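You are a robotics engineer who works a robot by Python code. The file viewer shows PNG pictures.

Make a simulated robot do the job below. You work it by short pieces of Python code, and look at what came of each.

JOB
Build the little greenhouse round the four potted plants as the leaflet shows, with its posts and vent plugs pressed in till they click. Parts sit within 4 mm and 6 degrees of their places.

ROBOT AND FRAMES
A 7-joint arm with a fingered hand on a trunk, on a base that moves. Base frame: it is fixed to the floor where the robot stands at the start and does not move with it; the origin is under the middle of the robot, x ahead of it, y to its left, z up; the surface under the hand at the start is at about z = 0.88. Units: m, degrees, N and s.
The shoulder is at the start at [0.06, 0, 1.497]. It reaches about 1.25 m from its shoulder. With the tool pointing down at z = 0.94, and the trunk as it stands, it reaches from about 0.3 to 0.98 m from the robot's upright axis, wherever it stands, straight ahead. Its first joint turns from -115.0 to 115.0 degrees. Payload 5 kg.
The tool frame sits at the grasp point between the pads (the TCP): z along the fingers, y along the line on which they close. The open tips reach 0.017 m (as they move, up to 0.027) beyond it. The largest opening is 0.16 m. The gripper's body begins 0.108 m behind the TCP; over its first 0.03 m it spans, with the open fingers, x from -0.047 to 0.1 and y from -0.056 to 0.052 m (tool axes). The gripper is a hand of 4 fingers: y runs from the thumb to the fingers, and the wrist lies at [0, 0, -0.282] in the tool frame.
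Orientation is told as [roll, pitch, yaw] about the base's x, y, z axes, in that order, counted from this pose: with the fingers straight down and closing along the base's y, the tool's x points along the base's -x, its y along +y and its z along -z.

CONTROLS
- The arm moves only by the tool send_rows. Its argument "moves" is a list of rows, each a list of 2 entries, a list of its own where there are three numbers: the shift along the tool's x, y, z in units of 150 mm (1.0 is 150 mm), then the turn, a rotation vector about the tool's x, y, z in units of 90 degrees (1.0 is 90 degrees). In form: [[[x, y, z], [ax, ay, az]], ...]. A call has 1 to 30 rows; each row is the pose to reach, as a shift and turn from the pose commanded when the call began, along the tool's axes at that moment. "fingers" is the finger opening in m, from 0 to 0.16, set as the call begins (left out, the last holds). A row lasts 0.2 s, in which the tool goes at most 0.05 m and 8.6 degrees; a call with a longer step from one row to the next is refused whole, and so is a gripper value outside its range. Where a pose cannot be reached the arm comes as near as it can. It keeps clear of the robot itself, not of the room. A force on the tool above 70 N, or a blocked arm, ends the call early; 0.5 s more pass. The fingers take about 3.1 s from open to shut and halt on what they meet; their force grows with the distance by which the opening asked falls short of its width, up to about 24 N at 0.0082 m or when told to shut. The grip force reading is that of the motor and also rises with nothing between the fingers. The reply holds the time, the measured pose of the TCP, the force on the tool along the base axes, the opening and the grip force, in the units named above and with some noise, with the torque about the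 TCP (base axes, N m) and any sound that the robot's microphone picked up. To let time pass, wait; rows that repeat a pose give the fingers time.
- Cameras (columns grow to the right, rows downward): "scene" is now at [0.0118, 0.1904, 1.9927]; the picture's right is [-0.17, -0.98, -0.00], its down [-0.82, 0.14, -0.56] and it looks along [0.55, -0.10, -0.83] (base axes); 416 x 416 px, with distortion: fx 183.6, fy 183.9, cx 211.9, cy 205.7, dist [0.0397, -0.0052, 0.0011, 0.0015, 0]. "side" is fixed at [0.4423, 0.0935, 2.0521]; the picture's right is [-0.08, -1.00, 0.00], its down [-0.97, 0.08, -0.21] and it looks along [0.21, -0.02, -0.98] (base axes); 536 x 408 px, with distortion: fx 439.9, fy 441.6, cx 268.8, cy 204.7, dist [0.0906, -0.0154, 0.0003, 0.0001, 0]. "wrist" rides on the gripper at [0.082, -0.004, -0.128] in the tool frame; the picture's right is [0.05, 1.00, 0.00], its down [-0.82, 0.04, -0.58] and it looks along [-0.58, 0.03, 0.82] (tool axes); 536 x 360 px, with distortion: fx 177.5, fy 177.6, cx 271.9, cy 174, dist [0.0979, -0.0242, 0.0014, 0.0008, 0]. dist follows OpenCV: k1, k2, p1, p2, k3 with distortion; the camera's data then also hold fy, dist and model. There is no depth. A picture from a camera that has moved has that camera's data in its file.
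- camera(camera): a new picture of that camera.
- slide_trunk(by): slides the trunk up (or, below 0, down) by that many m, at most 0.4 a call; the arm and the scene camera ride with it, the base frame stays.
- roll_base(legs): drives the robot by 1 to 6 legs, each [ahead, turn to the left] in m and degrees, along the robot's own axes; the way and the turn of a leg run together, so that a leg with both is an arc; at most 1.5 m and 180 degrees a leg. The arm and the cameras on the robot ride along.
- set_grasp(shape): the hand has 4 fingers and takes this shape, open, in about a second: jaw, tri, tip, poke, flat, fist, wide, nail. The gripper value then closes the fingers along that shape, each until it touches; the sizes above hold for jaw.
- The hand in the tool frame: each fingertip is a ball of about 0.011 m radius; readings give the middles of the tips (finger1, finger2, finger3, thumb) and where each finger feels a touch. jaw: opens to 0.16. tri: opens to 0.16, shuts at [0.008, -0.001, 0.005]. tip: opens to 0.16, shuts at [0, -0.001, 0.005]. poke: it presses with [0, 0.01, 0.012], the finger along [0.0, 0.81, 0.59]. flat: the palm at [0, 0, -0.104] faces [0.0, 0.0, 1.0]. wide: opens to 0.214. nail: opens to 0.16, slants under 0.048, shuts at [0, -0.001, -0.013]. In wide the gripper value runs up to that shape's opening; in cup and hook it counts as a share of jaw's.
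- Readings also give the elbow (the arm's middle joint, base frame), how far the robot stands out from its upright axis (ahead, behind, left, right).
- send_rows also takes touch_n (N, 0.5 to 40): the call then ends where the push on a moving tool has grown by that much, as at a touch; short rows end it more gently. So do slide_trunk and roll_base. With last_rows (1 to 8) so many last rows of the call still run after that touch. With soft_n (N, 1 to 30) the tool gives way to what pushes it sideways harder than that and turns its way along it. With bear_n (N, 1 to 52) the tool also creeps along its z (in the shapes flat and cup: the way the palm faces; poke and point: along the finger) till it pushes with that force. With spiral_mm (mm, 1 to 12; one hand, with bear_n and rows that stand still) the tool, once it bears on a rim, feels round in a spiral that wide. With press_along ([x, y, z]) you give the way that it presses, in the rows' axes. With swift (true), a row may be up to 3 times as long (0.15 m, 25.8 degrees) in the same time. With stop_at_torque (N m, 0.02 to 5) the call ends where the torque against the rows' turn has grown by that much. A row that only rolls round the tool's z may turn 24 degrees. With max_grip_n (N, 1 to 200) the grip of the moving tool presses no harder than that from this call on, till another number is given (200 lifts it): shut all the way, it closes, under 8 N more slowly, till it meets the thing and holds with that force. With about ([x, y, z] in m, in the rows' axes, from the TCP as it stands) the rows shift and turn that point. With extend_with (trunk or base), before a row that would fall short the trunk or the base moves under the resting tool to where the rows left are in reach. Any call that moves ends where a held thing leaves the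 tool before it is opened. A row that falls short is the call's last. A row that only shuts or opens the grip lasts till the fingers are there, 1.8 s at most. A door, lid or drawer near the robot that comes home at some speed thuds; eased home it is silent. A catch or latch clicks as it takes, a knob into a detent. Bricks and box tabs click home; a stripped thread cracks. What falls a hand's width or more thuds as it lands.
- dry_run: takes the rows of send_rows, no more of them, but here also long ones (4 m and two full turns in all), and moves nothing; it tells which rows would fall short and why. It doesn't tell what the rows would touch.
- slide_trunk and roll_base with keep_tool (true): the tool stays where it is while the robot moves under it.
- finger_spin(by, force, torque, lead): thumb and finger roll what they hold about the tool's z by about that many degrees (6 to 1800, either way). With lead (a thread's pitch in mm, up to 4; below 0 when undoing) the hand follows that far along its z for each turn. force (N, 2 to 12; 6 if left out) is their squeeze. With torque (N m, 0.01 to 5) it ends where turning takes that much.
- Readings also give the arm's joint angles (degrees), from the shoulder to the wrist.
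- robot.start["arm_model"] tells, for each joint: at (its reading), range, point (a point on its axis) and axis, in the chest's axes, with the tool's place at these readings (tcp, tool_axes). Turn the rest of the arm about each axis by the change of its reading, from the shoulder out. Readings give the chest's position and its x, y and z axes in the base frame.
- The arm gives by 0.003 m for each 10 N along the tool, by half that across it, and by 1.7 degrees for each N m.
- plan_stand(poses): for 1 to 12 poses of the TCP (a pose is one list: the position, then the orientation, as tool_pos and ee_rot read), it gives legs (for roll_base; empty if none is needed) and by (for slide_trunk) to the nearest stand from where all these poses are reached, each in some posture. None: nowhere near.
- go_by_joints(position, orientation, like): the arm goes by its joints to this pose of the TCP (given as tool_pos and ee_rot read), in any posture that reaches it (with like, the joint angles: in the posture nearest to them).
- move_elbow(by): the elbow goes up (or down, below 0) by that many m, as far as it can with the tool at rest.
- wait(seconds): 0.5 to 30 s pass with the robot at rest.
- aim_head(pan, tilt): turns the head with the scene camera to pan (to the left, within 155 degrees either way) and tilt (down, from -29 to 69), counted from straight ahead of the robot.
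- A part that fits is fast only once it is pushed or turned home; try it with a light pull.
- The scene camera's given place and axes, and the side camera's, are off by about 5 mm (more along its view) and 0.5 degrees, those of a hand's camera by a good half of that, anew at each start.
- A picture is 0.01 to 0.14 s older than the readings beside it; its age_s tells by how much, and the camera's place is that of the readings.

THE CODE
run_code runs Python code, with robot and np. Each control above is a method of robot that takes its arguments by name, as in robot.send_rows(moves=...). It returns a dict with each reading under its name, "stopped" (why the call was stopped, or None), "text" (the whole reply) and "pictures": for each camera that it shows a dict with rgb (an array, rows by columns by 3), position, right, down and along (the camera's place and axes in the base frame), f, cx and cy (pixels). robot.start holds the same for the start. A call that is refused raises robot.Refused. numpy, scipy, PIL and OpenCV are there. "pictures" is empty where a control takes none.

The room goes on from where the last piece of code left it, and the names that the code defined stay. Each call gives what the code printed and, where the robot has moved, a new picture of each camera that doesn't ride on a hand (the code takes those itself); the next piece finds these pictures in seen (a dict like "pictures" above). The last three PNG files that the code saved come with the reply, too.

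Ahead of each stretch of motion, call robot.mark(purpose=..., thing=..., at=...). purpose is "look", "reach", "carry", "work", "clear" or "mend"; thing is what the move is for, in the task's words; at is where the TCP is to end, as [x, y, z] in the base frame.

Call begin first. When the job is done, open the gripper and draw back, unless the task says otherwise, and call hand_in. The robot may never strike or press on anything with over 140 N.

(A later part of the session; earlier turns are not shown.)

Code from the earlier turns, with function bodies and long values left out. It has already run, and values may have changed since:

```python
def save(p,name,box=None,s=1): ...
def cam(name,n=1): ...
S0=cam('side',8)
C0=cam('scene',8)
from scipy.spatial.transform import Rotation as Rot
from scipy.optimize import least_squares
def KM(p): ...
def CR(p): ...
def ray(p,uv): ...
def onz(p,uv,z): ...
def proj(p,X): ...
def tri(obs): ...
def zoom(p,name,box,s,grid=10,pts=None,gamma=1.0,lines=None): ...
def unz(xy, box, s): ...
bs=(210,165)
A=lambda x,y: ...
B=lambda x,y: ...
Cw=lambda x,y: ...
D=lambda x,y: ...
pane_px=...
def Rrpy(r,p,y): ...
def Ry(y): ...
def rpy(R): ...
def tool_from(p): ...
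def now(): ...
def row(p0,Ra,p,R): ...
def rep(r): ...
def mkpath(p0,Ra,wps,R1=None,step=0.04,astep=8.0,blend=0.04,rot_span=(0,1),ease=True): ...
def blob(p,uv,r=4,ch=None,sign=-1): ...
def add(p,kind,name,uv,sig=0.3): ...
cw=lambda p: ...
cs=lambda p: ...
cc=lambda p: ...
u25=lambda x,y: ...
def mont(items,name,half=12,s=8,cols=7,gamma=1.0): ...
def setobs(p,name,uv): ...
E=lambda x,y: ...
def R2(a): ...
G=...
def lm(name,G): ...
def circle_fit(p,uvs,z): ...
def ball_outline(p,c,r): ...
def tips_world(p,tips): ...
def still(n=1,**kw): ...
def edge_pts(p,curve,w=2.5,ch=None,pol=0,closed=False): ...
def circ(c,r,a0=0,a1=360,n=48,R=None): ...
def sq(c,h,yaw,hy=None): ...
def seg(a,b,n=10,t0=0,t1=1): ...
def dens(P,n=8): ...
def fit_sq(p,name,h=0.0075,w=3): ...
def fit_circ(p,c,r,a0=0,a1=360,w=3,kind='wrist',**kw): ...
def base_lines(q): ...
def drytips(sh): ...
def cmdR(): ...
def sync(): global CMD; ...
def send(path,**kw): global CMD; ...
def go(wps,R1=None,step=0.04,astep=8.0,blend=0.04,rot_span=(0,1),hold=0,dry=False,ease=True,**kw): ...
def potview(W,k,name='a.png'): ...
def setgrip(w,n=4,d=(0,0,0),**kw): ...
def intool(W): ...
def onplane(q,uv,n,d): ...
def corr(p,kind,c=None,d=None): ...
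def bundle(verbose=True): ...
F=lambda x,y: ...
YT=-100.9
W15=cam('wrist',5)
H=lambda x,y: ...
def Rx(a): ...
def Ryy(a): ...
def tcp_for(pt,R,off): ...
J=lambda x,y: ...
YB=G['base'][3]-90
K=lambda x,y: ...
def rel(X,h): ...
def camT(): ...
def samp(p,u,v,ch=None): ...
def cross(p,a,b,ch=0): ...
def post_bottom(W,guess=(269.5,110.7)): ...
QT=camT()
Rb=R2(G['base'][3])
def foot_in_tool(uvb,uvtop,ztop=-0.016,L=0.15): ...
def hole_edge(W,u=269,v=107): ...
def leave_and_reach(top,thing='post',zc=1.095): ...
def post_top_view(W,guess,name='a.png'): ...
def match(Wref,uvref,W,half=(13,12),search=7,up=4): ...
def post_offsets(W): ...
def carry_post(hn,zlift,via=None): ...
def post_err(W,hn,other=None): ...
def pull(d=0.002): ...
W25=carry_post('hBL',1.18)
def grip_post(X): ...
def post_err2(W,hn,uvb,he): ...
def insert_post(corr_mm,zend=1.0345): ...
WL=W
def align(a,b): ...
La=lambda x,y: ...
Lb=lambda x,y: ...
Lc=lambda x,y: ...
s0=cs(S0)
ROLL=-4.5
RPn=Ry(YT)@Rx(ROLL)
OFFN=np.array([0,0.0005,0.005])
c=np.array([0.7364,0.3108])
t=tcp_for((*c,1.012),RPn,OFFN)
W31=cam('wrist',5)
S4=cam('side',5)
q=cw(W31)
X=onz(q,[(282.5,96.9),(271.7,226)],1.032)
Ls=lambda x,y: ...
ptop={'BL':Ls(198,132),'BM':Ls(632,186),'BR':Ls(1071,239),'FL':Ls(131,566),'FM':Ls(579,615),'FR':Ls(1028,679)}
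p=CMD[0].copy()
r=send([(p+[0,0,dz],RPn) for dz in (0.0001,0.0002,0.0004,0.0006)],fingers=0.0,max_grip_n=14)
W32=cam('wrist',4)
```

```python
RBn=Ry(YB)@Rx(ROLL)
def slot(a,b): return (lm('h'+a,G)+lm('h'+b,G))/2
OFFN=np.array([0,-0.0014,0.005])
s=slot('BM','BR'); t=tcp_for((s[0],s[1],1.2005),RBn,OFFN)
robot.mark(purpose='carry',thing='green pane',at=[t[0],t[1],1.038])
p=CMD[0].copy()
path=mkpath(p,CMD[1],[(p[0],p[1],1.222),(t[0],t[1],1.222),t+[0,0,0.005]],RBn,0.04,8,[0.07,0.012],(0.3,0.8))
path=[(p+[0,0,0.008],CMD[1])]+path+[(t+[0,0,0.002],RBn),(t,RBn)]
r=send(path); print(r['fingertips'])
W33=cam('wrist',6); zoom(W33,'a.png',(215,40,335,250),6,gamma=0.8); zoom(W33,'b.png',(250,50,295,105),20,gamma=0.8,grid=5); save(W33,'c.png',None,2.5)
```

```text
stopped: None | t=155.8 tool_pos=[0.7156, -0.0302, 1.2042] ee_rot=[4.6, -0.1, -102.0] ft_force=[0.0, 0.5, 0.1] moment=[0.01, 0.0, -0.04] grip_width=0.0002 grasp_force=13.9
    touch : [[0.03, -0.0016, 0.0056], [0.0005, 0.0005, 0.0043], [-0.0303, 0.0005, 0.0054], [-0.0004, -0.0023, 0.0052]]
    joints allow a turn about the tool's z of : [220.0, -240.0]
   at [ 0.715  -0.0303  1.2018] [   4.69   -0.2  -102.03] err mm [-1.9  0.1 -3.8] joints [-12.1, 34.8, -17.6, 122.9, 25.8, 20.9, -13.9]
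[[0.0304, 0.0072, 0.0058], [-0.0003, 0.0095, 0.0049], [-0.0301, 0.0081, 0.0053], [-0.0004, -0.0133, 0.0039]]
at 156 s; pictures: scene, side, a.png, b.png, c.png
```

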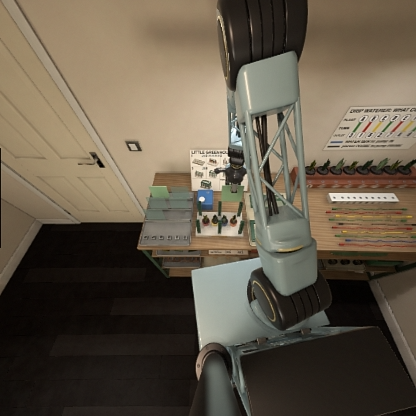

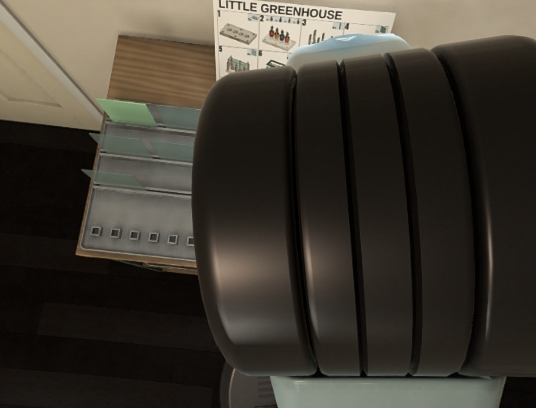

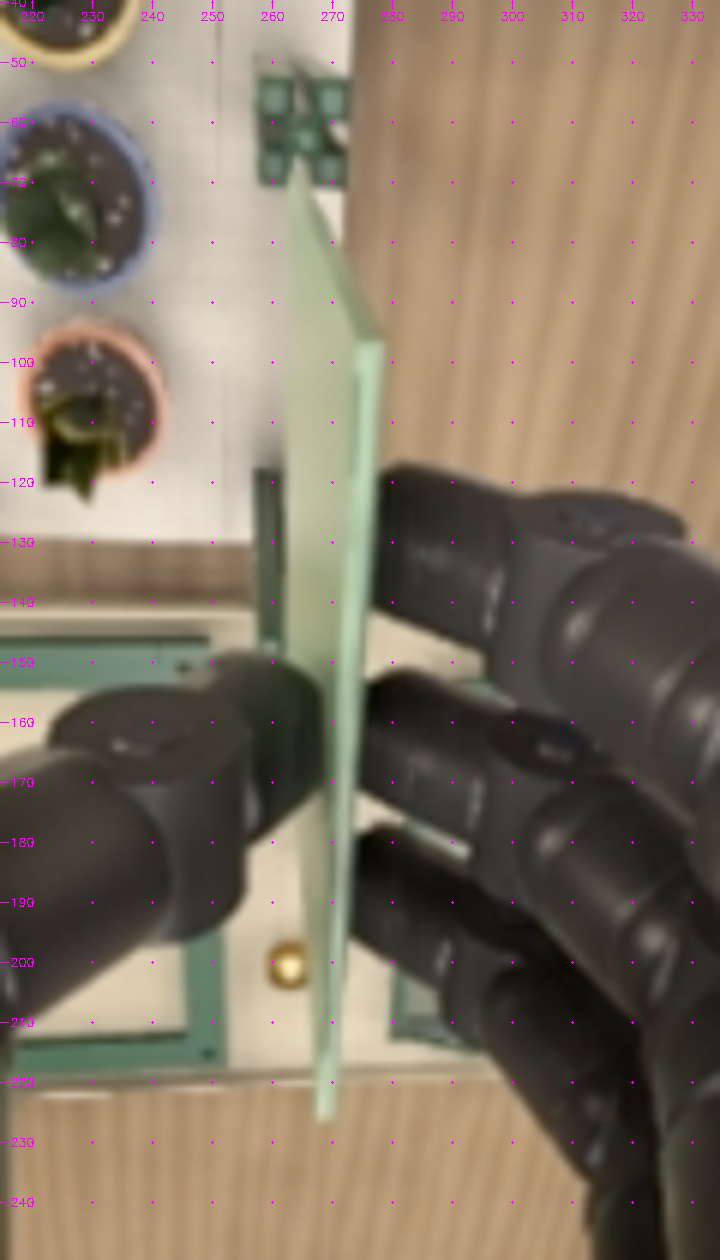

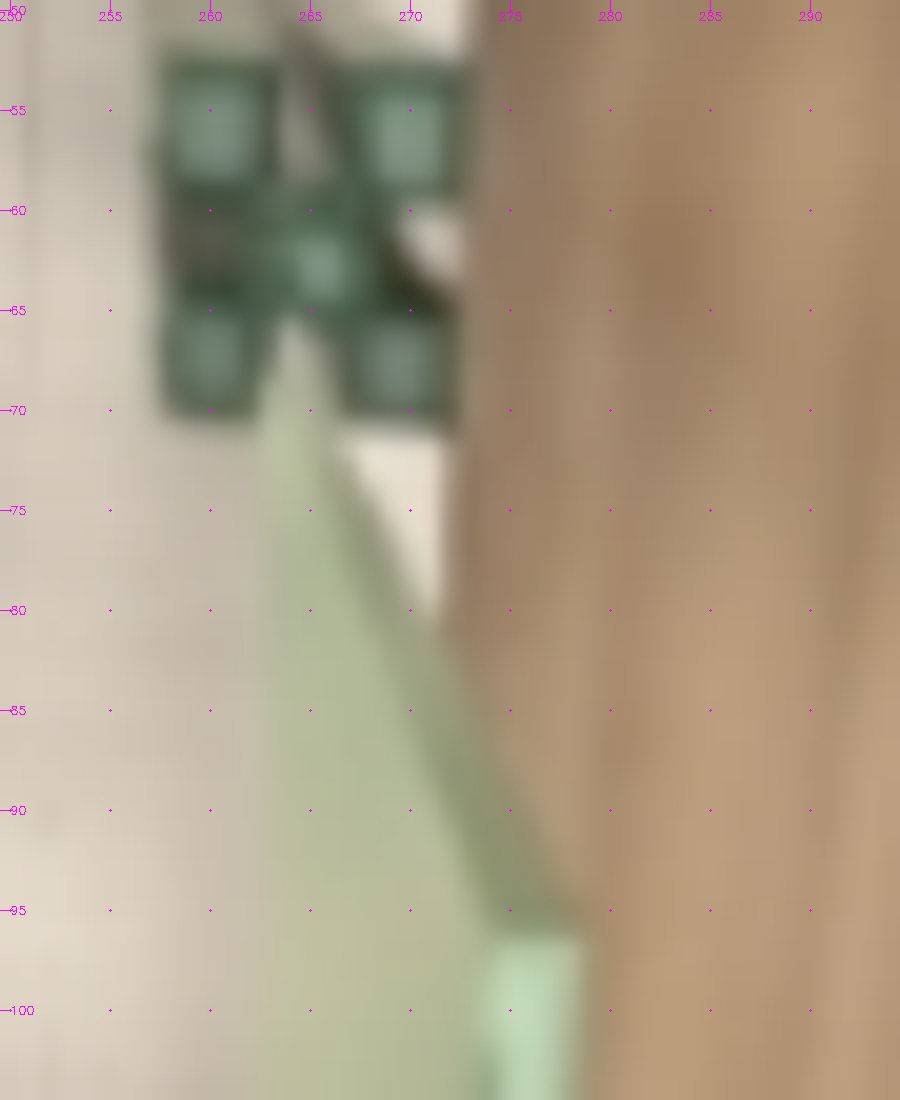

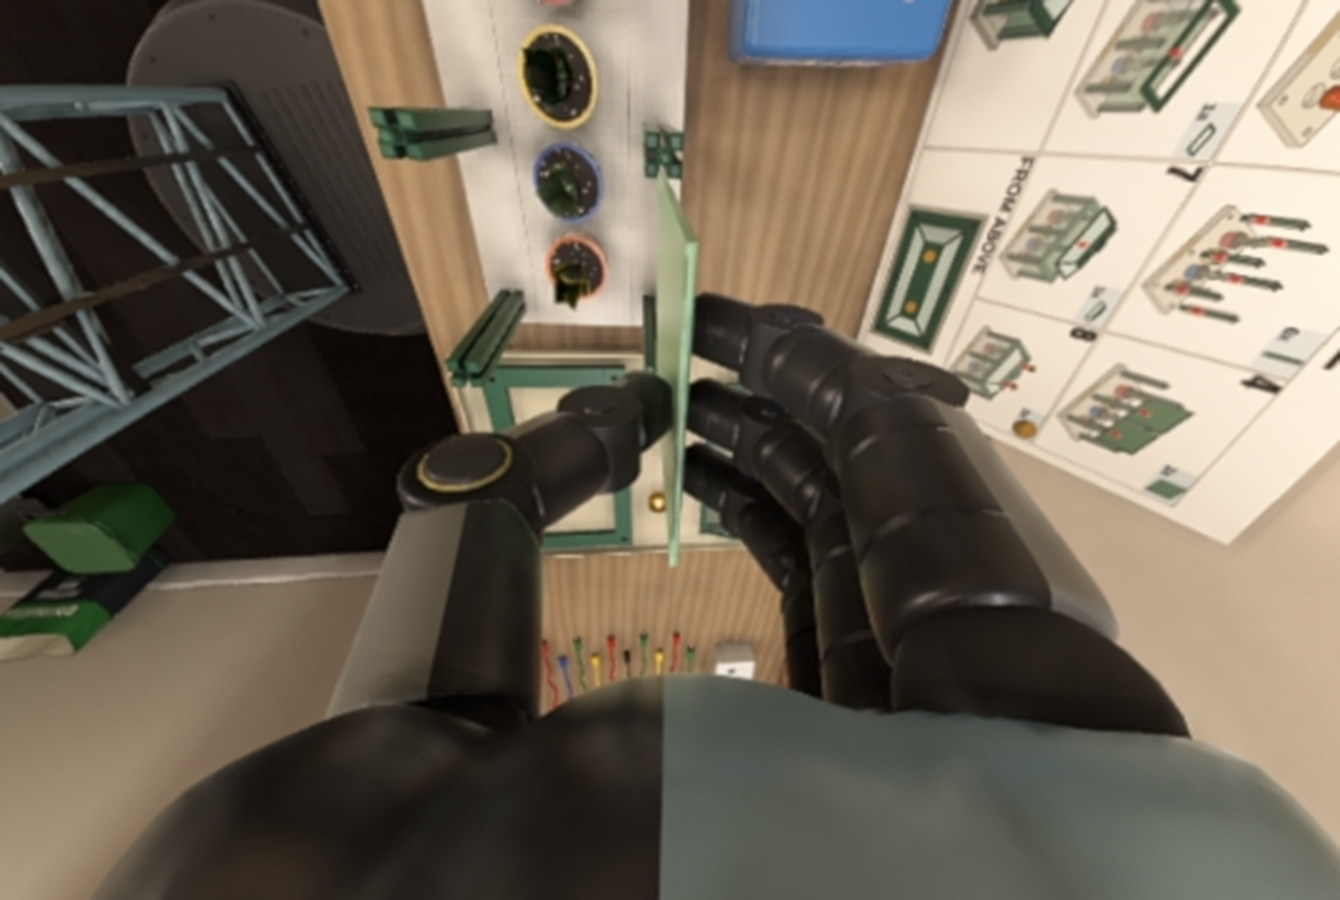

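```python
PW,PH=0.121,0.148
def fit_pane(tn,tf,bn,ztop=-0.015):
    P0=np.array([[PW/2,0,0],[-PW/2,0,0],[PW/2,0,PH]])
    def f(x):
        X=P0@Rot.from_rotvec(x[3:]).as_matrix().T+x[:3]
        return np.r_[((proj(QT,X)-np.array([tn,tf,bn]))/0.3).ravel(),(x[2]-ztop)/0.001]
    s=least_squares(f,[0,0,ztop,0,0,0]); R=Rot.from_rotvec(s.x[3:]).as_matrix()
    print('pane in tool: top centre mm',(s.x[:3]*1e3).round(1),'rot deg',np.degrees(s.x[3:]).round(2),'res',s.fun.round(1))
    return s.x[:3],R
def pane_report(W,pc,Rp,a,b,uva):
    tp,R=tool_from(W); q=cw(W)
    ha,hb=lm('h'+a,G),lm('h'+b,G); ex=(ha-hb)/np.linalg.norm(ha-hb); ez=np.array([0,0,-1.]); Rs=np.array([ex,np.cross(ez,ex),ez]).T
    seenA=onz(q,uva,1.054); dA=(seenA-ha)*[1,1,0]
    mid=(ha+hb)/2+[0,0,0.15]
    C={k:(tp+R@(pc+Rp@v)-mid)@Rs*1e3 for k,v in dict(bn=(PW/2,0,PH),bf=(-PW/2,0,PH),tn=(PW/2,0,0),tf=(-PW/2,0,0)).items()}
    print({k:v.round(1) for k,v in C.items()},'near post seen off by',(dA@Rs*1e3).round(1))
    print('pane rot vs slot',np.degrees(Rot.from_matrix(Rs.T@R@Rp).as_rotvec()).round(2))
    return Rs,mid,dA,C
pc,Rp=fit_pane((276.4,96.3),(268.8,226.5),(264.3,65.5))
Rs,mid,dA,C=pane_report(W33,pc,Rp,'BM','BR',(264.9,61.9))
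q=cw(W33); print(proj(q,lm('hBR',G)+[0,0,0.15]+Rb@[-0.0062,0.0062,0]), proj(q,lm('hFR',G)+[0,0,0.15]),proj(q,lm('hFM',G)+[0,0,0.15]))
zoom(W33,'a.png',(140,30,280,160),9,gamma=0.8,lines=[proj(q,dens(sq(lm('h'+k,G)+[0,0,0.15],0.01,G['base'][3]))) for k in ('BM','BR','FM','FR')])
```

```text
pane in tool: top centre mm [ -0.    0.3 -17.7] rot deg [ 4.87  1.01 -0.43] res [ 0.   0.2 -0.  -1.1 -0.   0.4 -2.7]
{'bn': array([ 62.3,  -2.8, -18.6]), 'bf': array([-58.7,  -2.3, -16.9]), 'tn': array([  60.3,   -2.3, -166.6]), 'tf': array([ -60.7,   -1.8, -164.9])} near post seen off by [-0.2 -1.2  0. ]
pane rot vs slot [ 0.19  0.79 -0.26]
[260.1766 147.8114] [185.4024 150.0159] [157.9723  53.1019]
at 156 s; pictures: a.png
```

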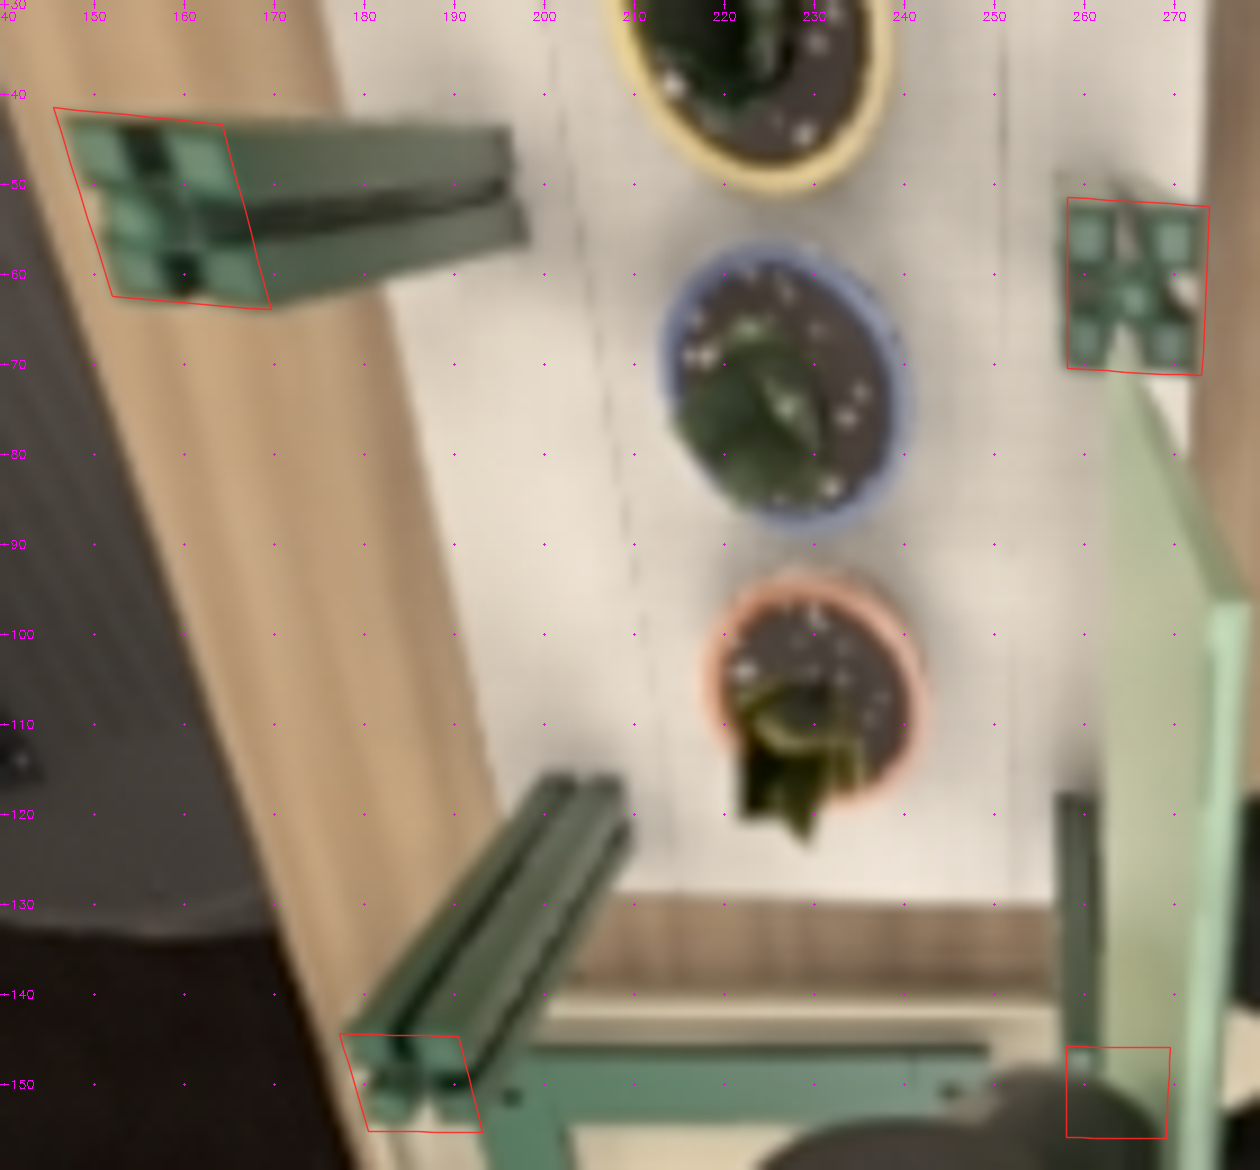

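```python
zoom(W31,'a.png',(255,58,295,105),22,gamma=0.8,grid=5)
zoom(W32,'b.png',(255,58,295,105),22,gamma=0.8,grid=5)
for W,uvs in ((W31,[(282.5,96.9),(269.5,70.5),(271.7,226)]),(W32,[(275.5,96.3),(269.3,70.5),(268,226.3)])):
    q=cw(W); tp,R=tool_from(W)
    for zt in (1.032,1.034):
        print([((onz(q,uv,z)-tp)@R2(-10.9)*1e3).round(1) for uv,z in zip(uvs,(zt,0.909,zt))])
```

```text
[array([ 2.4, 59.9, 16.6]), array([   2.6,   60.6, -106.4]), array([  2.2, -60.3,  16.6])]
[array([ 2.1, 60.3, 18.6]), array([   2.6,   60.6, -106.4]), array([  1.9, -57.8,  18.6])]
[array([-1.7, 60. , 16.2]), array([   2.5,   60.5, -106.8]), array([ -1.6, -61.2,  16.2])]
[array([-1.9, 60.4, 18.2]), array([   2.5,   60.5, -106.8]), array([ -1.8, -58.6,  18.2])]
at 156 s; pictures: a.png, b.png
```

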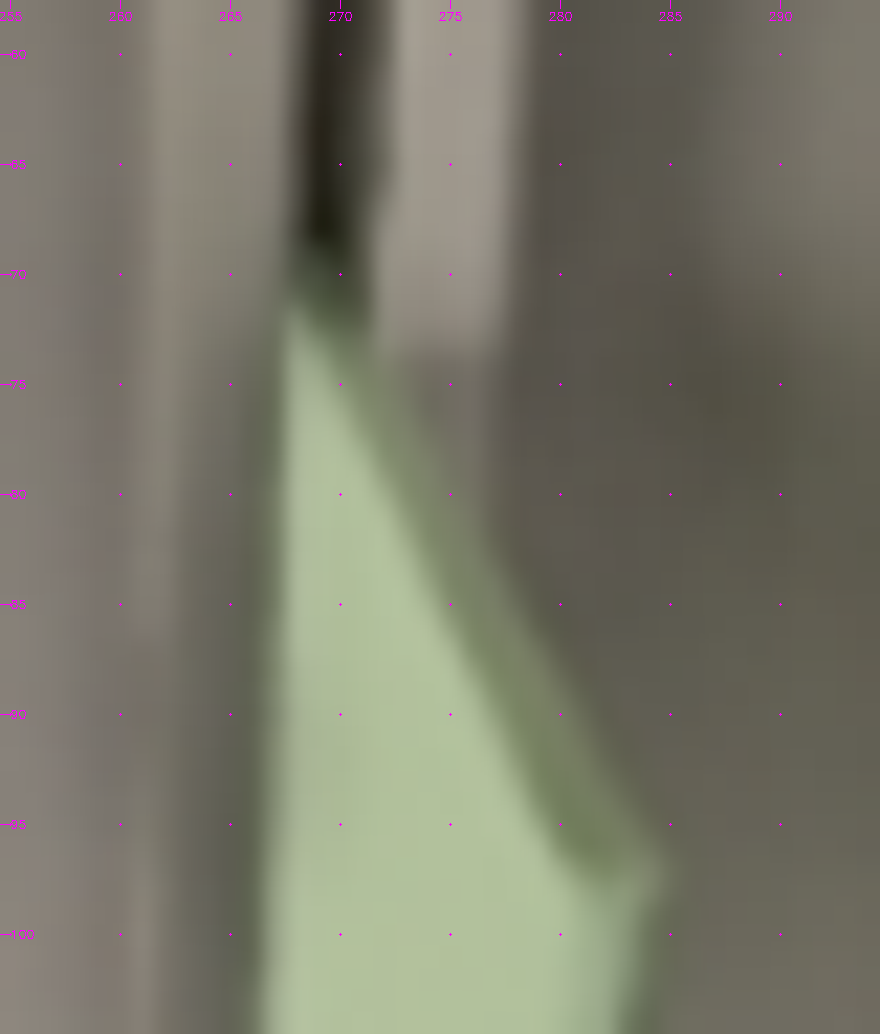

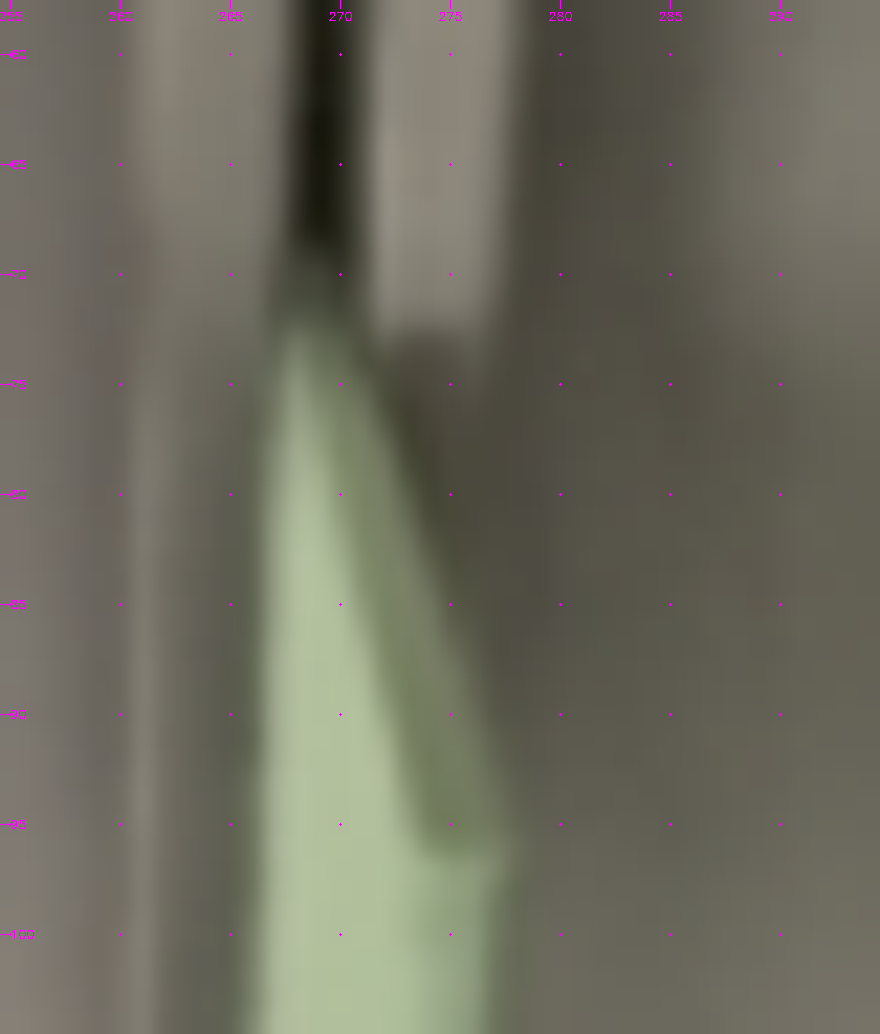

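```python
PW=0.1205
pc,Rp=fit_pane((276.4,96.3),(268.8,226.5),(264.0,68.3),-0.016)
Rs,mid,dA,C=pane_report(W33,pc,Rp,'BM','BR',(264.9,61.9))
q=cw(W33); tp,R=tool_from(W33)
def pane_lines(q,tp,R,pc,Rp):
    return [proj(q,dens(tp+(pc+np.array([[PW/2,y,0],[-PW/2,y,0],[-PW/2,y,PH],[PW/2,y,PH],[PW/2,y,0]])@Rp.T)@R.T)) for y in (-0.0015,0.0015)]
zoom(W33,'a.png',(250,50,295,105),20,gamma=0.8,grid=5,lines=pane_lines(q,tp,R,pc,Rp))
```

```text
pane in tool: top centre mm [ -0.1   0.3 -17. ] rot deg [ 5.04  0.   -0.36] res [ 0.   0.1 -0.  -0.4 -0.   0.2 -1. ]
{'bn': array([ 59.4,  -3. , -16.8]), 'bf': array([-61.1,  -2.7, -17.3]), 'tn': array([  59.9,   -2.1, -164.8]), 'tf': array([ -60.6,   -1.8, -165.3])} near post seen off by [-0.2 -1.2  0. ]
pane rot vs slot [ 0.35 -0.21 -0.16]
at 156 s; pictures: a.png
```

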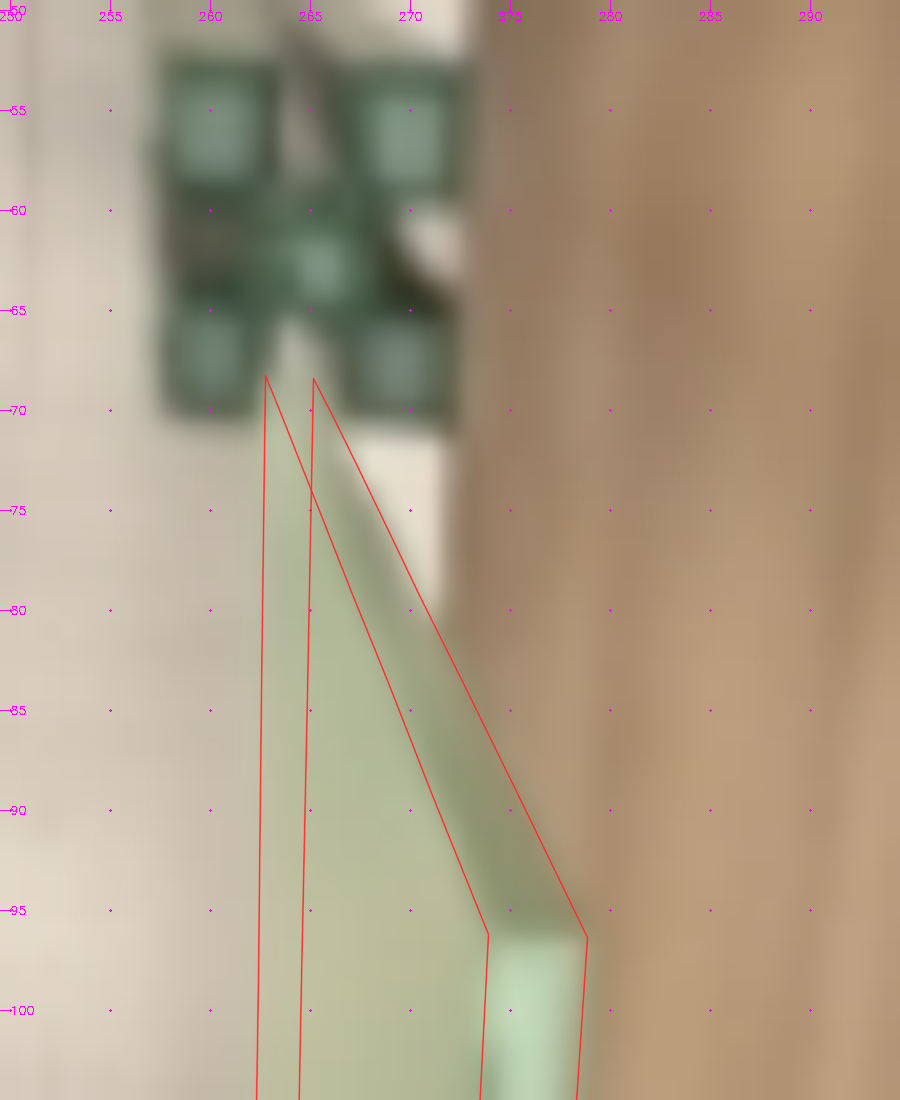

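```python
p=CMD[0]+Rs@[0.0005,0.0009,0]
r=send([(p+[0,0,-dz],RBn) for dz in (0.001,0.004,0.008,0.012,0.016)],touch_n=2.5)
W34=cam('wrist',6)
q=cw(W34); tp,R=tool_from(W34)
zoom(W34,'a.png',(250,50,295,105),20,gamma=0.8,grid=5,lines=pane_lines(q,tp,R,pc,Rp))
zoom(W34,'b.png',(250,50,295,105),20,gamma=0.8,grid=5)
```

```text
stopped: None | t=157.2 tool_pos=[0.7194, -0.0299, 1.1889] ee_rot=[4.6, -0.2, -101.9] ft_force=[-0.3, 0.4, 0.2] moment=[0.01, 0.02, 0.0] grip_width=0.0001 grasp_force=14.2
    touch : [[0.0302, -0.0016, 0.0054], [-0.0005, -0.0005, 0.0053], [-0.0316, 0.0003, 0.0058], [0.0, -0.0043, 0.005]]
    joints allow a turn about the tool's z of : [220.0, -240.0]
   at [ 0.718  -0.031   1.1885] [   4.53   -0.35 -101.92] err mm [ 0.2 -1.  -1.1] joints [-11.0, 36.5, -16.3, 122.4, 26.4, 19.5, -14.5]
at 157 s; pictures: scene, side, a.png, b.png
```

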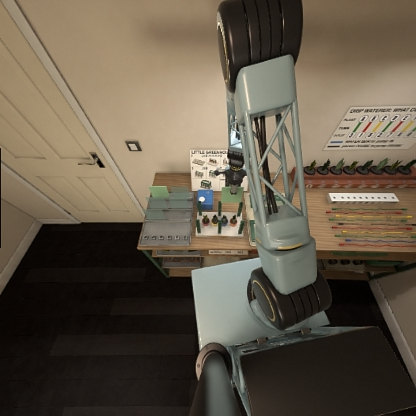

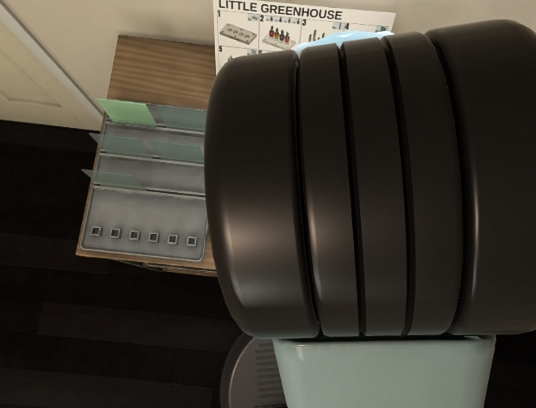

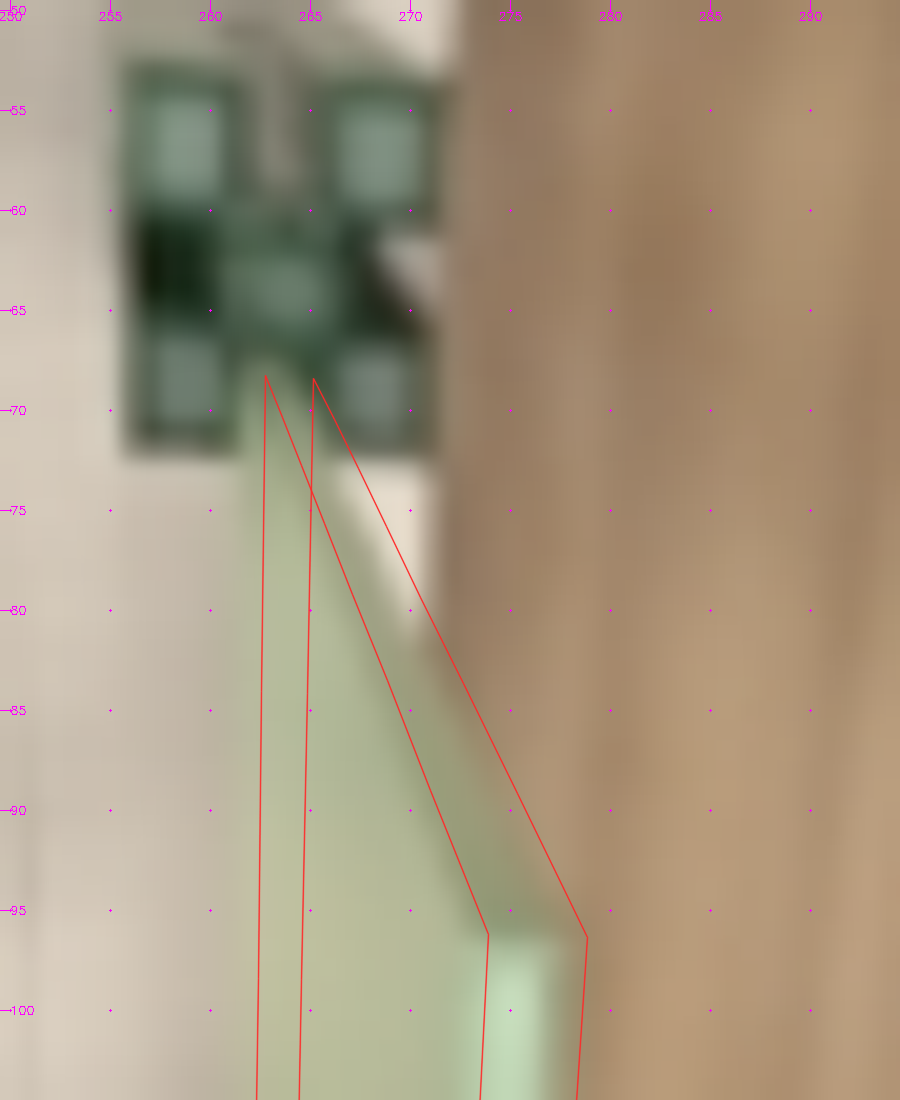

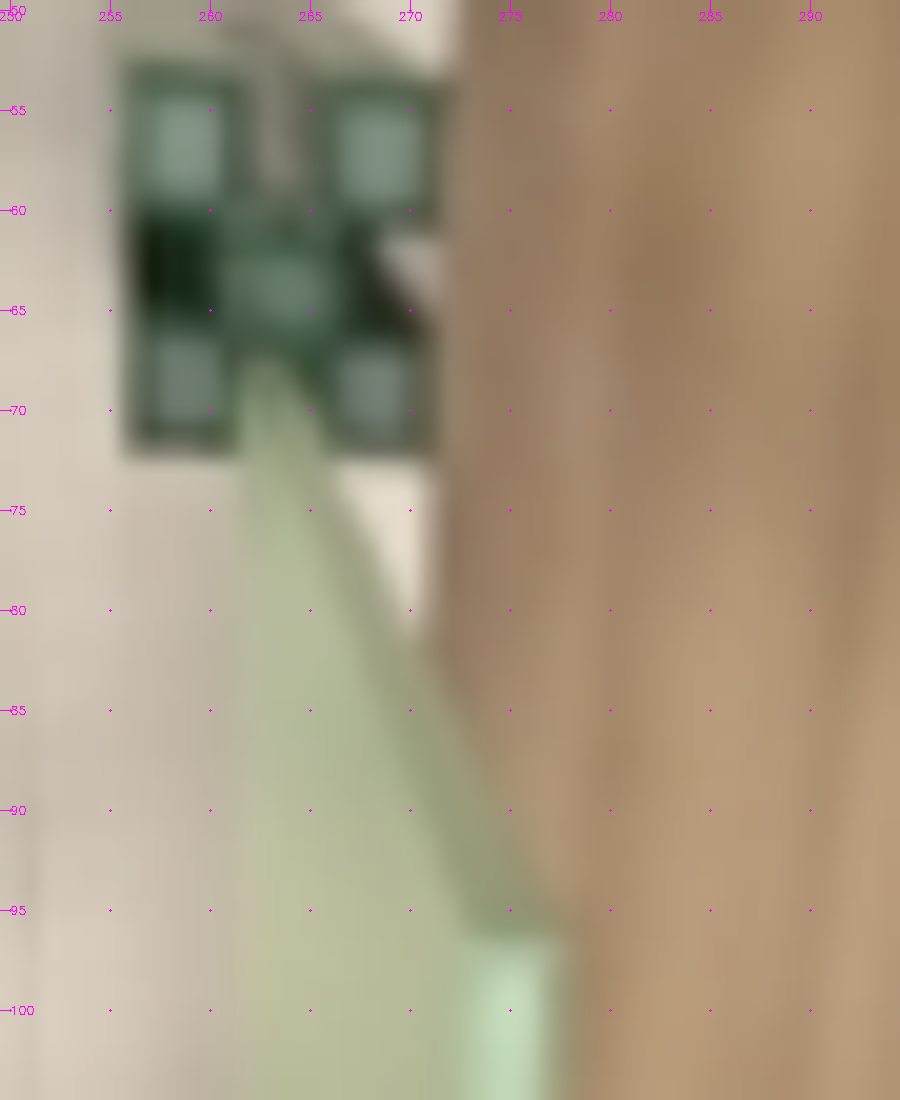

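```python
p=CMD[0]+Rs@[-0.0002,0.0005,0]
zs=[p[2]-0.002,p[2]-0.004,p[2]-0.007]; zs+=list(np.linspace(zs[-1],1.040,15)[1:])+[1.037,1.035,1.033]
r=send([((p[0],p[1],z),RBn) for z in zs],touch_n=4); print(r['fingertips'])
W35=cam('wrist',4); zoom(W35,'a.png',(215,40,335,250),6,gamma=0.8)
```

```text
stopped: stopped in row 20: the force on the tool changed by as much as was asked; the commanded pose now lies on the row's line, as far along as the tool got | t=164.7 tool_pos=[0.718, -0.0294, 1.0379] ee_rot=[4.7, 0.0, -101.8] ft_force=[-1.9, 0.0, 1.4] moment=[-0.06, 0.04, -0.08] grip_width=0.0001 grasp_force=13.4
    touch : [[0.0307, -0.0006, 0.0054], [0.0, -0.0009, 0.0046], [-0.0301, -0.0016, 0.0057], [0.0004, -0.0038, 0.0046]]
    joints allow a turn about the tool's z of : [230.0, -250.0]
    stopped in row 20 : the force on the tool changed by as much as was asked; the commanded pose now lies on the row's line, as far along as the tool got
   sync cmd [ 0.7187 -0.0302  1.0364] [   4.5     0.   -101.82]  meas-cmd mm [-0.8  1.5  0.3] [ 0.05  0.01 -0.15]
   at [ 0.7179 -0.0288  1.0368] [   4.55    0.01 -101.96] err mm [-0.8  1.5  0.3] joints [-0.8, 52.8, -4.2, 118.3, 28.9, 5.1, -18.4]
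[[0.0304, 0.0072, 0.0058], [-0.0002, 0.0073, 0.0058], [-0.03, 0.0077, 0.0073], [0.0004, -0.0137, 0.0039]]
at 165 s; pictures: scene, side, a.png
```

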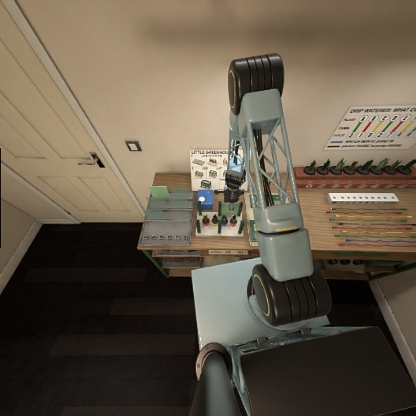

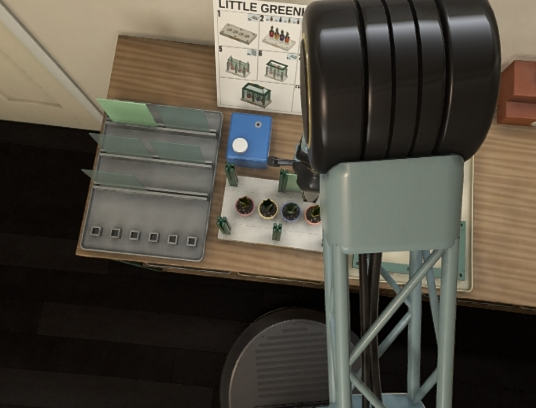

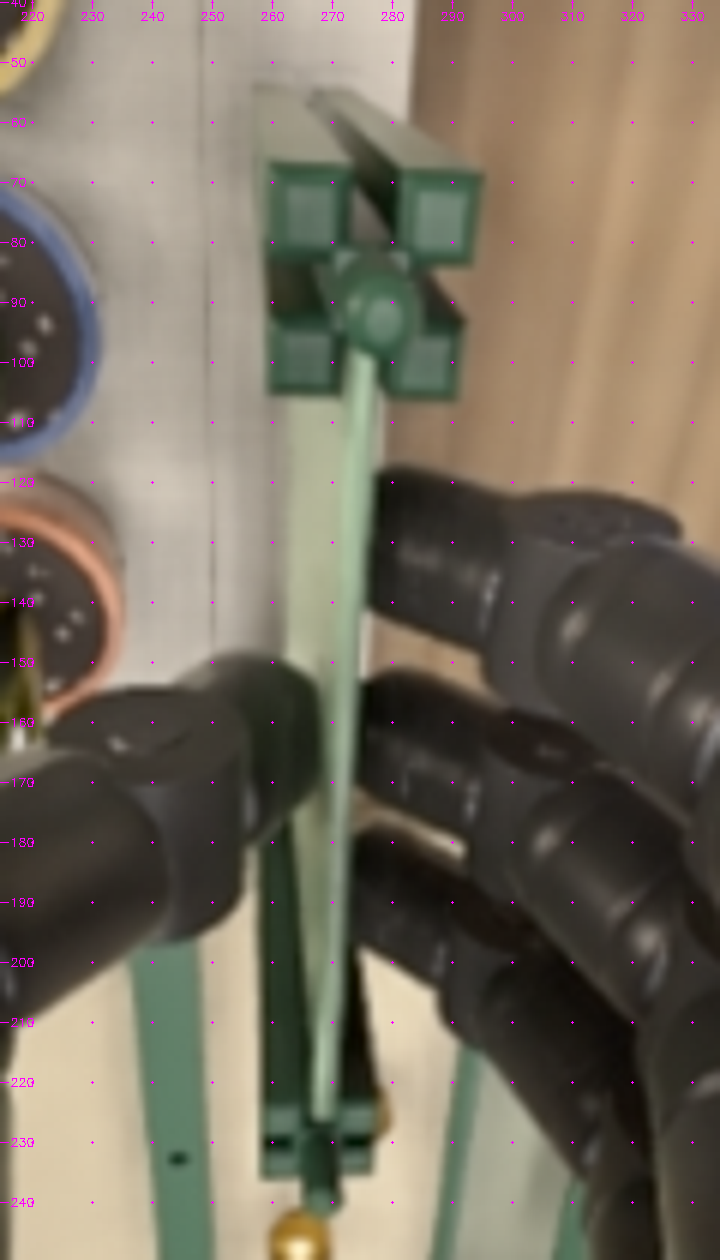

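```python
s0=cs(S0); c0=cc(C0)
Sa=lambda x,y:unz((x,y),(200,0),6); Ca=lambda x,y:unz((x,y),(130,125),7)
RT=R2(-10.9)
for nm,a,b in (('leaf BL',Sa(105,638),Ca(420,393)),('leaf BR',Sa(995,728),Ca(797,391)),('leaf TR',Sa(1175,78),Ca(822,110))):
    X,e=tri([(s0,a),(c0,b)]); print(nm,X,e,X@RT)
X,e=tri([(s0,Sa(1175,78)),(cw(W33),u25(1225,545))]); print(X,e,X@RT)
print('table back left',onz(s0,(119,35),0.88)@RT, onz(s0,(480,68),0.88)@RT,onz(s0,Sa(105,638),0.88)@RT)
def trayxy(a,b): return (RT@[a,b,0])[:2]
print(trayxy(0.848,0.587))
t=tcp_for((*trayxy(0.8475,0.587),1.012),RPn,OFFN); p=CMD[0]
go([(p[0],p[1],1.095),(t[0],t[1],1.095),t],RPn,dry=True)
```

```text
leaf BL [0.9918 0.1955 0.8754] [array([-0.3, -0.1]), array([0.1, 0. ])] [0.9369 0.3795 0.8754]
leaf BR [ 0.9071 -0.2182  0.888 ] [array([0.4, 0. ]), array([-0.1,  0. ])] [ 0.932  -0.0427  0.888 ]
leaf TR [ 1.0569 -0.2481  1.1415] [array([0.7, 0. ]), array([-0.2,  0. ])] [ 1.0848 -0.0438  1.1415]
[ 1.0561 -0.2469  1.142 ] [array([0.2, 0.3]), array([ 0.7, -0.2])] [ 1.0837 -0.0427  1.142 ]
table back left [1.1166 0.6861 0.88  ] [ 1.125  -0.3506  0.88  ] [0.9348 0.3778 0.88  ]
[0.9437 0.4161]
17 every row is in reach
fingertips at the last pose, as now bent (base frame): [[0.957, 0.444, 1.012], [0.952, 0.415, 1.012], [0.947, 0.385, 1.011], [0.931, 0.419, 1.012]]
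at 165 s; pictures: scene, side
```

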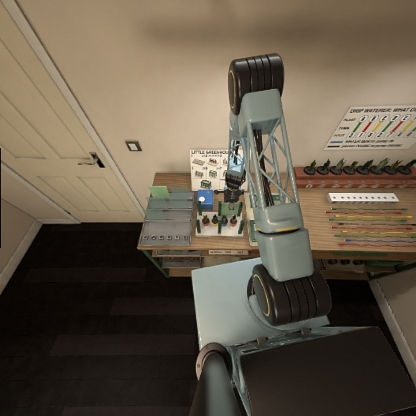

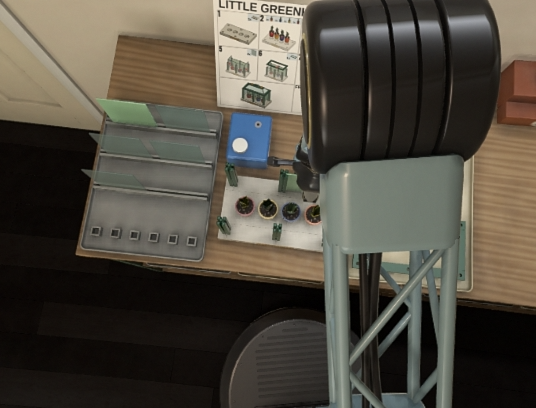

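```python
def leave_to_pane(xy,thing,prev,zc=1.095,R=None):
    R=RPn if R is None else R
    p=CMD[0].copy()
    robot.mark(purpose='clear',thing=prev,at=[p[0],p[1],zc])
    setgrip(0.034,2,(0,0,0.0005))
    t=tcp_for((*xy,1.012),R,OFFN)
    robot.mark(purpose='reach',thing=thing,at=list(t))
    r=go([(p[0],p[1],zc),(t[0],t[1],zc),t+[0,0,0.012],t],R,blend=[0.025,0.035,0.002],step=0.042,hold=1,rot_span=(0.15,0.8))
    return cam('wrist',5)
W36=leave_to_pane(trayxy(0.8465,0.587),'green pane','green pane')
zoom(W36,'a.png',(215,40,335,250),6,gamma=0.8)
```

```text
stopped: None | t=166.5 tool_pos=[0.7193, -0.0305, 1.0373] ee_rot=[4.7, 0.1, -101.7] ft_force=[-0.6, -0.6, -0.2] moment=[0.01, 0.0, -0.04] grip_width=0.0341 grasp_force=0.0
    joints allow a turn about the tool's z of : [230.0, -250.0]
   at [ 0.7198 -0.0301  1.0361] [   4.55    0.12 -101.71] err mm [ 1.2  0.1 -0.8] joints [-0.6, 52.8, -4.0, 118.2, 28.8, 5.2, -18.5]
   tips [[0.0301, 0.0265, 0.0063], [0.0001, 0.0266, 0.0076], [-0.0301, 0.0265, 0.0053], [-0.0005, -0.0301, 0.0034]]
stopped: None | t=170.6 tool_pos=[0.9452, 0.4162, 1.0172] ee_rot=[4.5, 0.1, -101.0] ft_force=[-0.1, -0.3, 0.0] moment=[0.02, -0.02, 0.02] grip_width=0.0345 grasp_force=0.0
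    joints allow a turn about the tool's z of : [160.0, -230.0]
   at [0.9461 0.4165 1.0178] [   4.39   -0.15 -100.92] err mm [2.9 0.4 0.7] joints [-39.0, 79.1, -23.7, 53.9, 27.4, 48.1, 27.3]
at 171 s; pictures: scene, side, a.png
```

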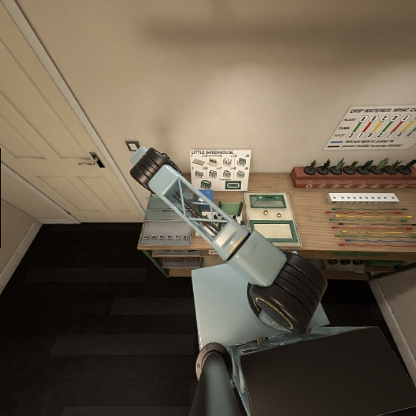

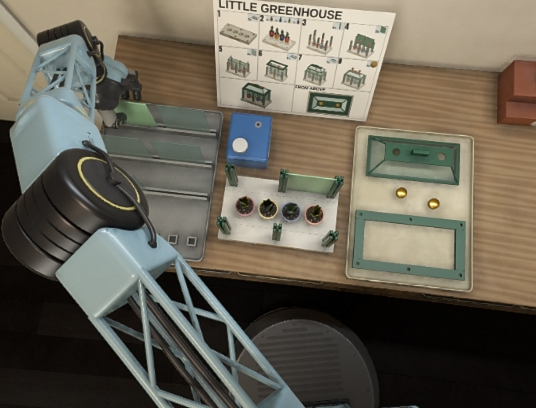

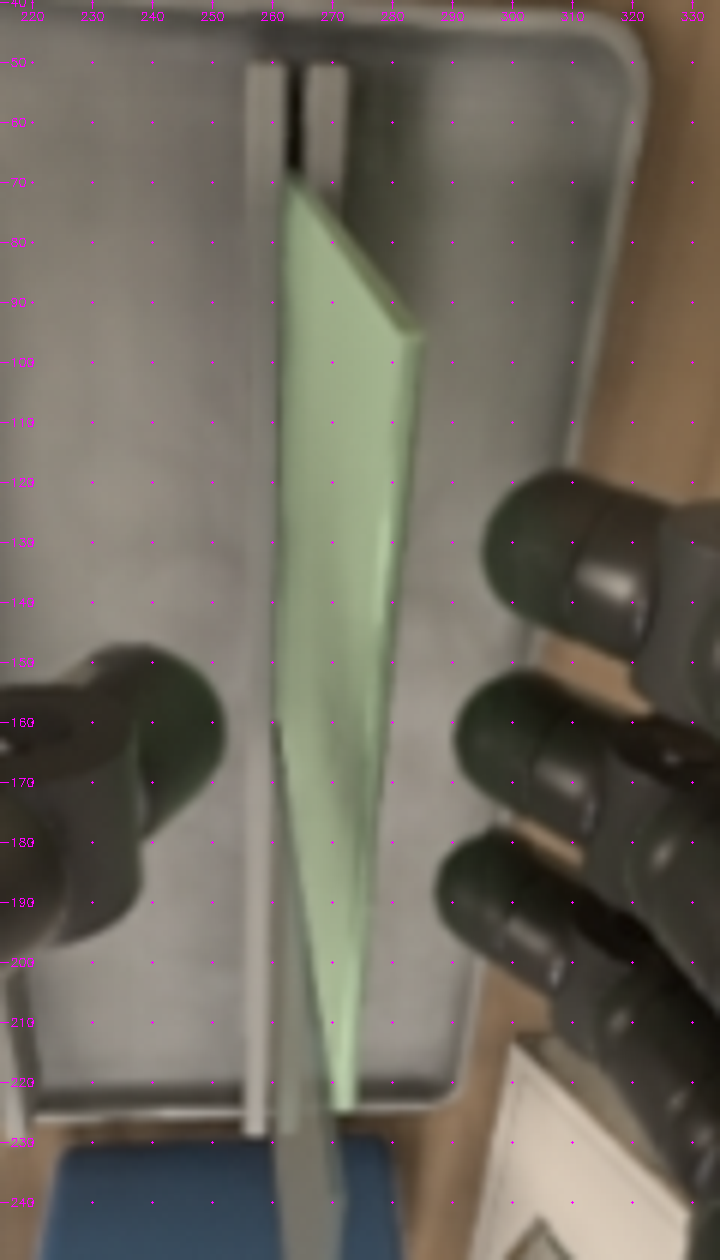

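```python
def pane_rack(W,tn,tf,sl):
    q=cw(W); tp,R=tool_from(W)
    T=(onz(q,[tn,tf],1.0325)-tp)@RT*1e3; S=(onz(q,sl,0.909)-tp)@RT*1e3
    print('top rel tool',T.mean(0).round(1),'len',np.linalg.norm(T[0]-T[1]).round(1),'slot rel tool',S.round(1),' abs slot',(tp@RT)[0]+S[0]*1e-3)
    return T.mean(0),S
def grip_pane(d,R=None):
    R=RPn if R is None else R
    p=CMD[0].copy(); d=RT@[d[0]*1e-3,d[1]*1e-3,0]
    r=send([(p+d*f+[0,0,dz],R) for f,dz in ((0.6,0.0001),(1,0.0002),(1,0.0004),(1,0.0006))],fingers=0.0,max_grip_n=14); print(r['fingertips'])
    assert r.get('touch') and r['touch'][1] and r['touch'][3]
def carry_pane(a,b,thing,R,via=None,blend1=0.07,rot_span=(0.3,0.8),off=(0,0),zc=1.222):
    s=slot(a,b); t=tcp_for((s[0]+off[0],s[1]+off[1],1.1985),R,OFFN)
    robot.mark(purpose='carry',thing=thing,at=[t[0],t[1],1.038])
    p=CMD[0].copy()
    path=mkpath(p+[0,0,0.008],CMD[1],[(p[0],p[1],zc)]+(via or [])+[(t[0],t[1],zc),t+[0,0,0.005]],R,0.04,8,[blend1]+[0.06]*len(via or [])+[0.012],rot_span)
    path=[(p+[0,0,0.008],CMD[1])]+path+[(t+[0,0,0.002],R),(t,R)]
    print(len(path)); r=send(path); print(r['fingertips'])
    return cam('wrist',6)
T,S=pane_rack(W36,(283.2,94.8),(272.2,224.6),(263.7,60))
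grip_pane((max(-2.5,min(2.5,0.6*(S[0]+1.0))),T[1]*0.5))
W37=carry_pane('BL','BM','green pane',RBn,off=(0.001,0),blend1=0.035)
zoom(W37,'a.png',(215,40,335,250),6,gamma=0.8); zoom(W37,'b.png',(250,50,295,105),20,gamma=0.8,grid=5)
```

```text
top rel tool [ 2.9 -0.  14.7] len 121.5 slot rel tool [  -4.5   69.5 -108.8]  abs slot 0.8457545455016141
stopped: None | t=171.9 tool_pos=[0.9425, 0.4177, 1.0173] ee_rot=[4.5, 0.1, -101.0] ft_force=[-1.1, 0.3, -0.2] moment=[0.04, -0.02, 0.01] grip_width=0.0042 grasp_force=0.0
    joints allow a turn about the tool's z of : [160.0, -230.0]
   at [0.942  0.4163 1.017 ] [   4.45    0.02 -100.9 ] err mm [ 0.9 -0.3 -0.7] joints [-39.2, 78.9, -23.7, 54.3, 27.5, 47.8, 27.3]
[[0.0298, 0.012, 0.0063], [0.0008, 0.0083, 0.0074], [-0.0305, 0.0119, 0.0072], [-0.0002, -0.0178, 0.0041]]
Traceback (most recent call last):
  File "code68", line 21, in <module>
    grip_pane((max(-2.5,min(2.5,0.6*(S[0]+1.0))),T[1]*0.5))
    ~~~~~~~~~^^^^^^^^^^^^^^^^^^^^^^^^^^^^^^^^^^^^^^^^^^^^^^
  File "code68", line 11, in grip_pane
    assert r.get('touch') and r['touch'][1] and r['touch'][3]
           ^^^^^^^^^^^^^^^^^^^^^^^^^^^^^^^^^^^^^^^^^^^^^^^^^^
AssertionError
at 172 s; pictures: scene, side
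```

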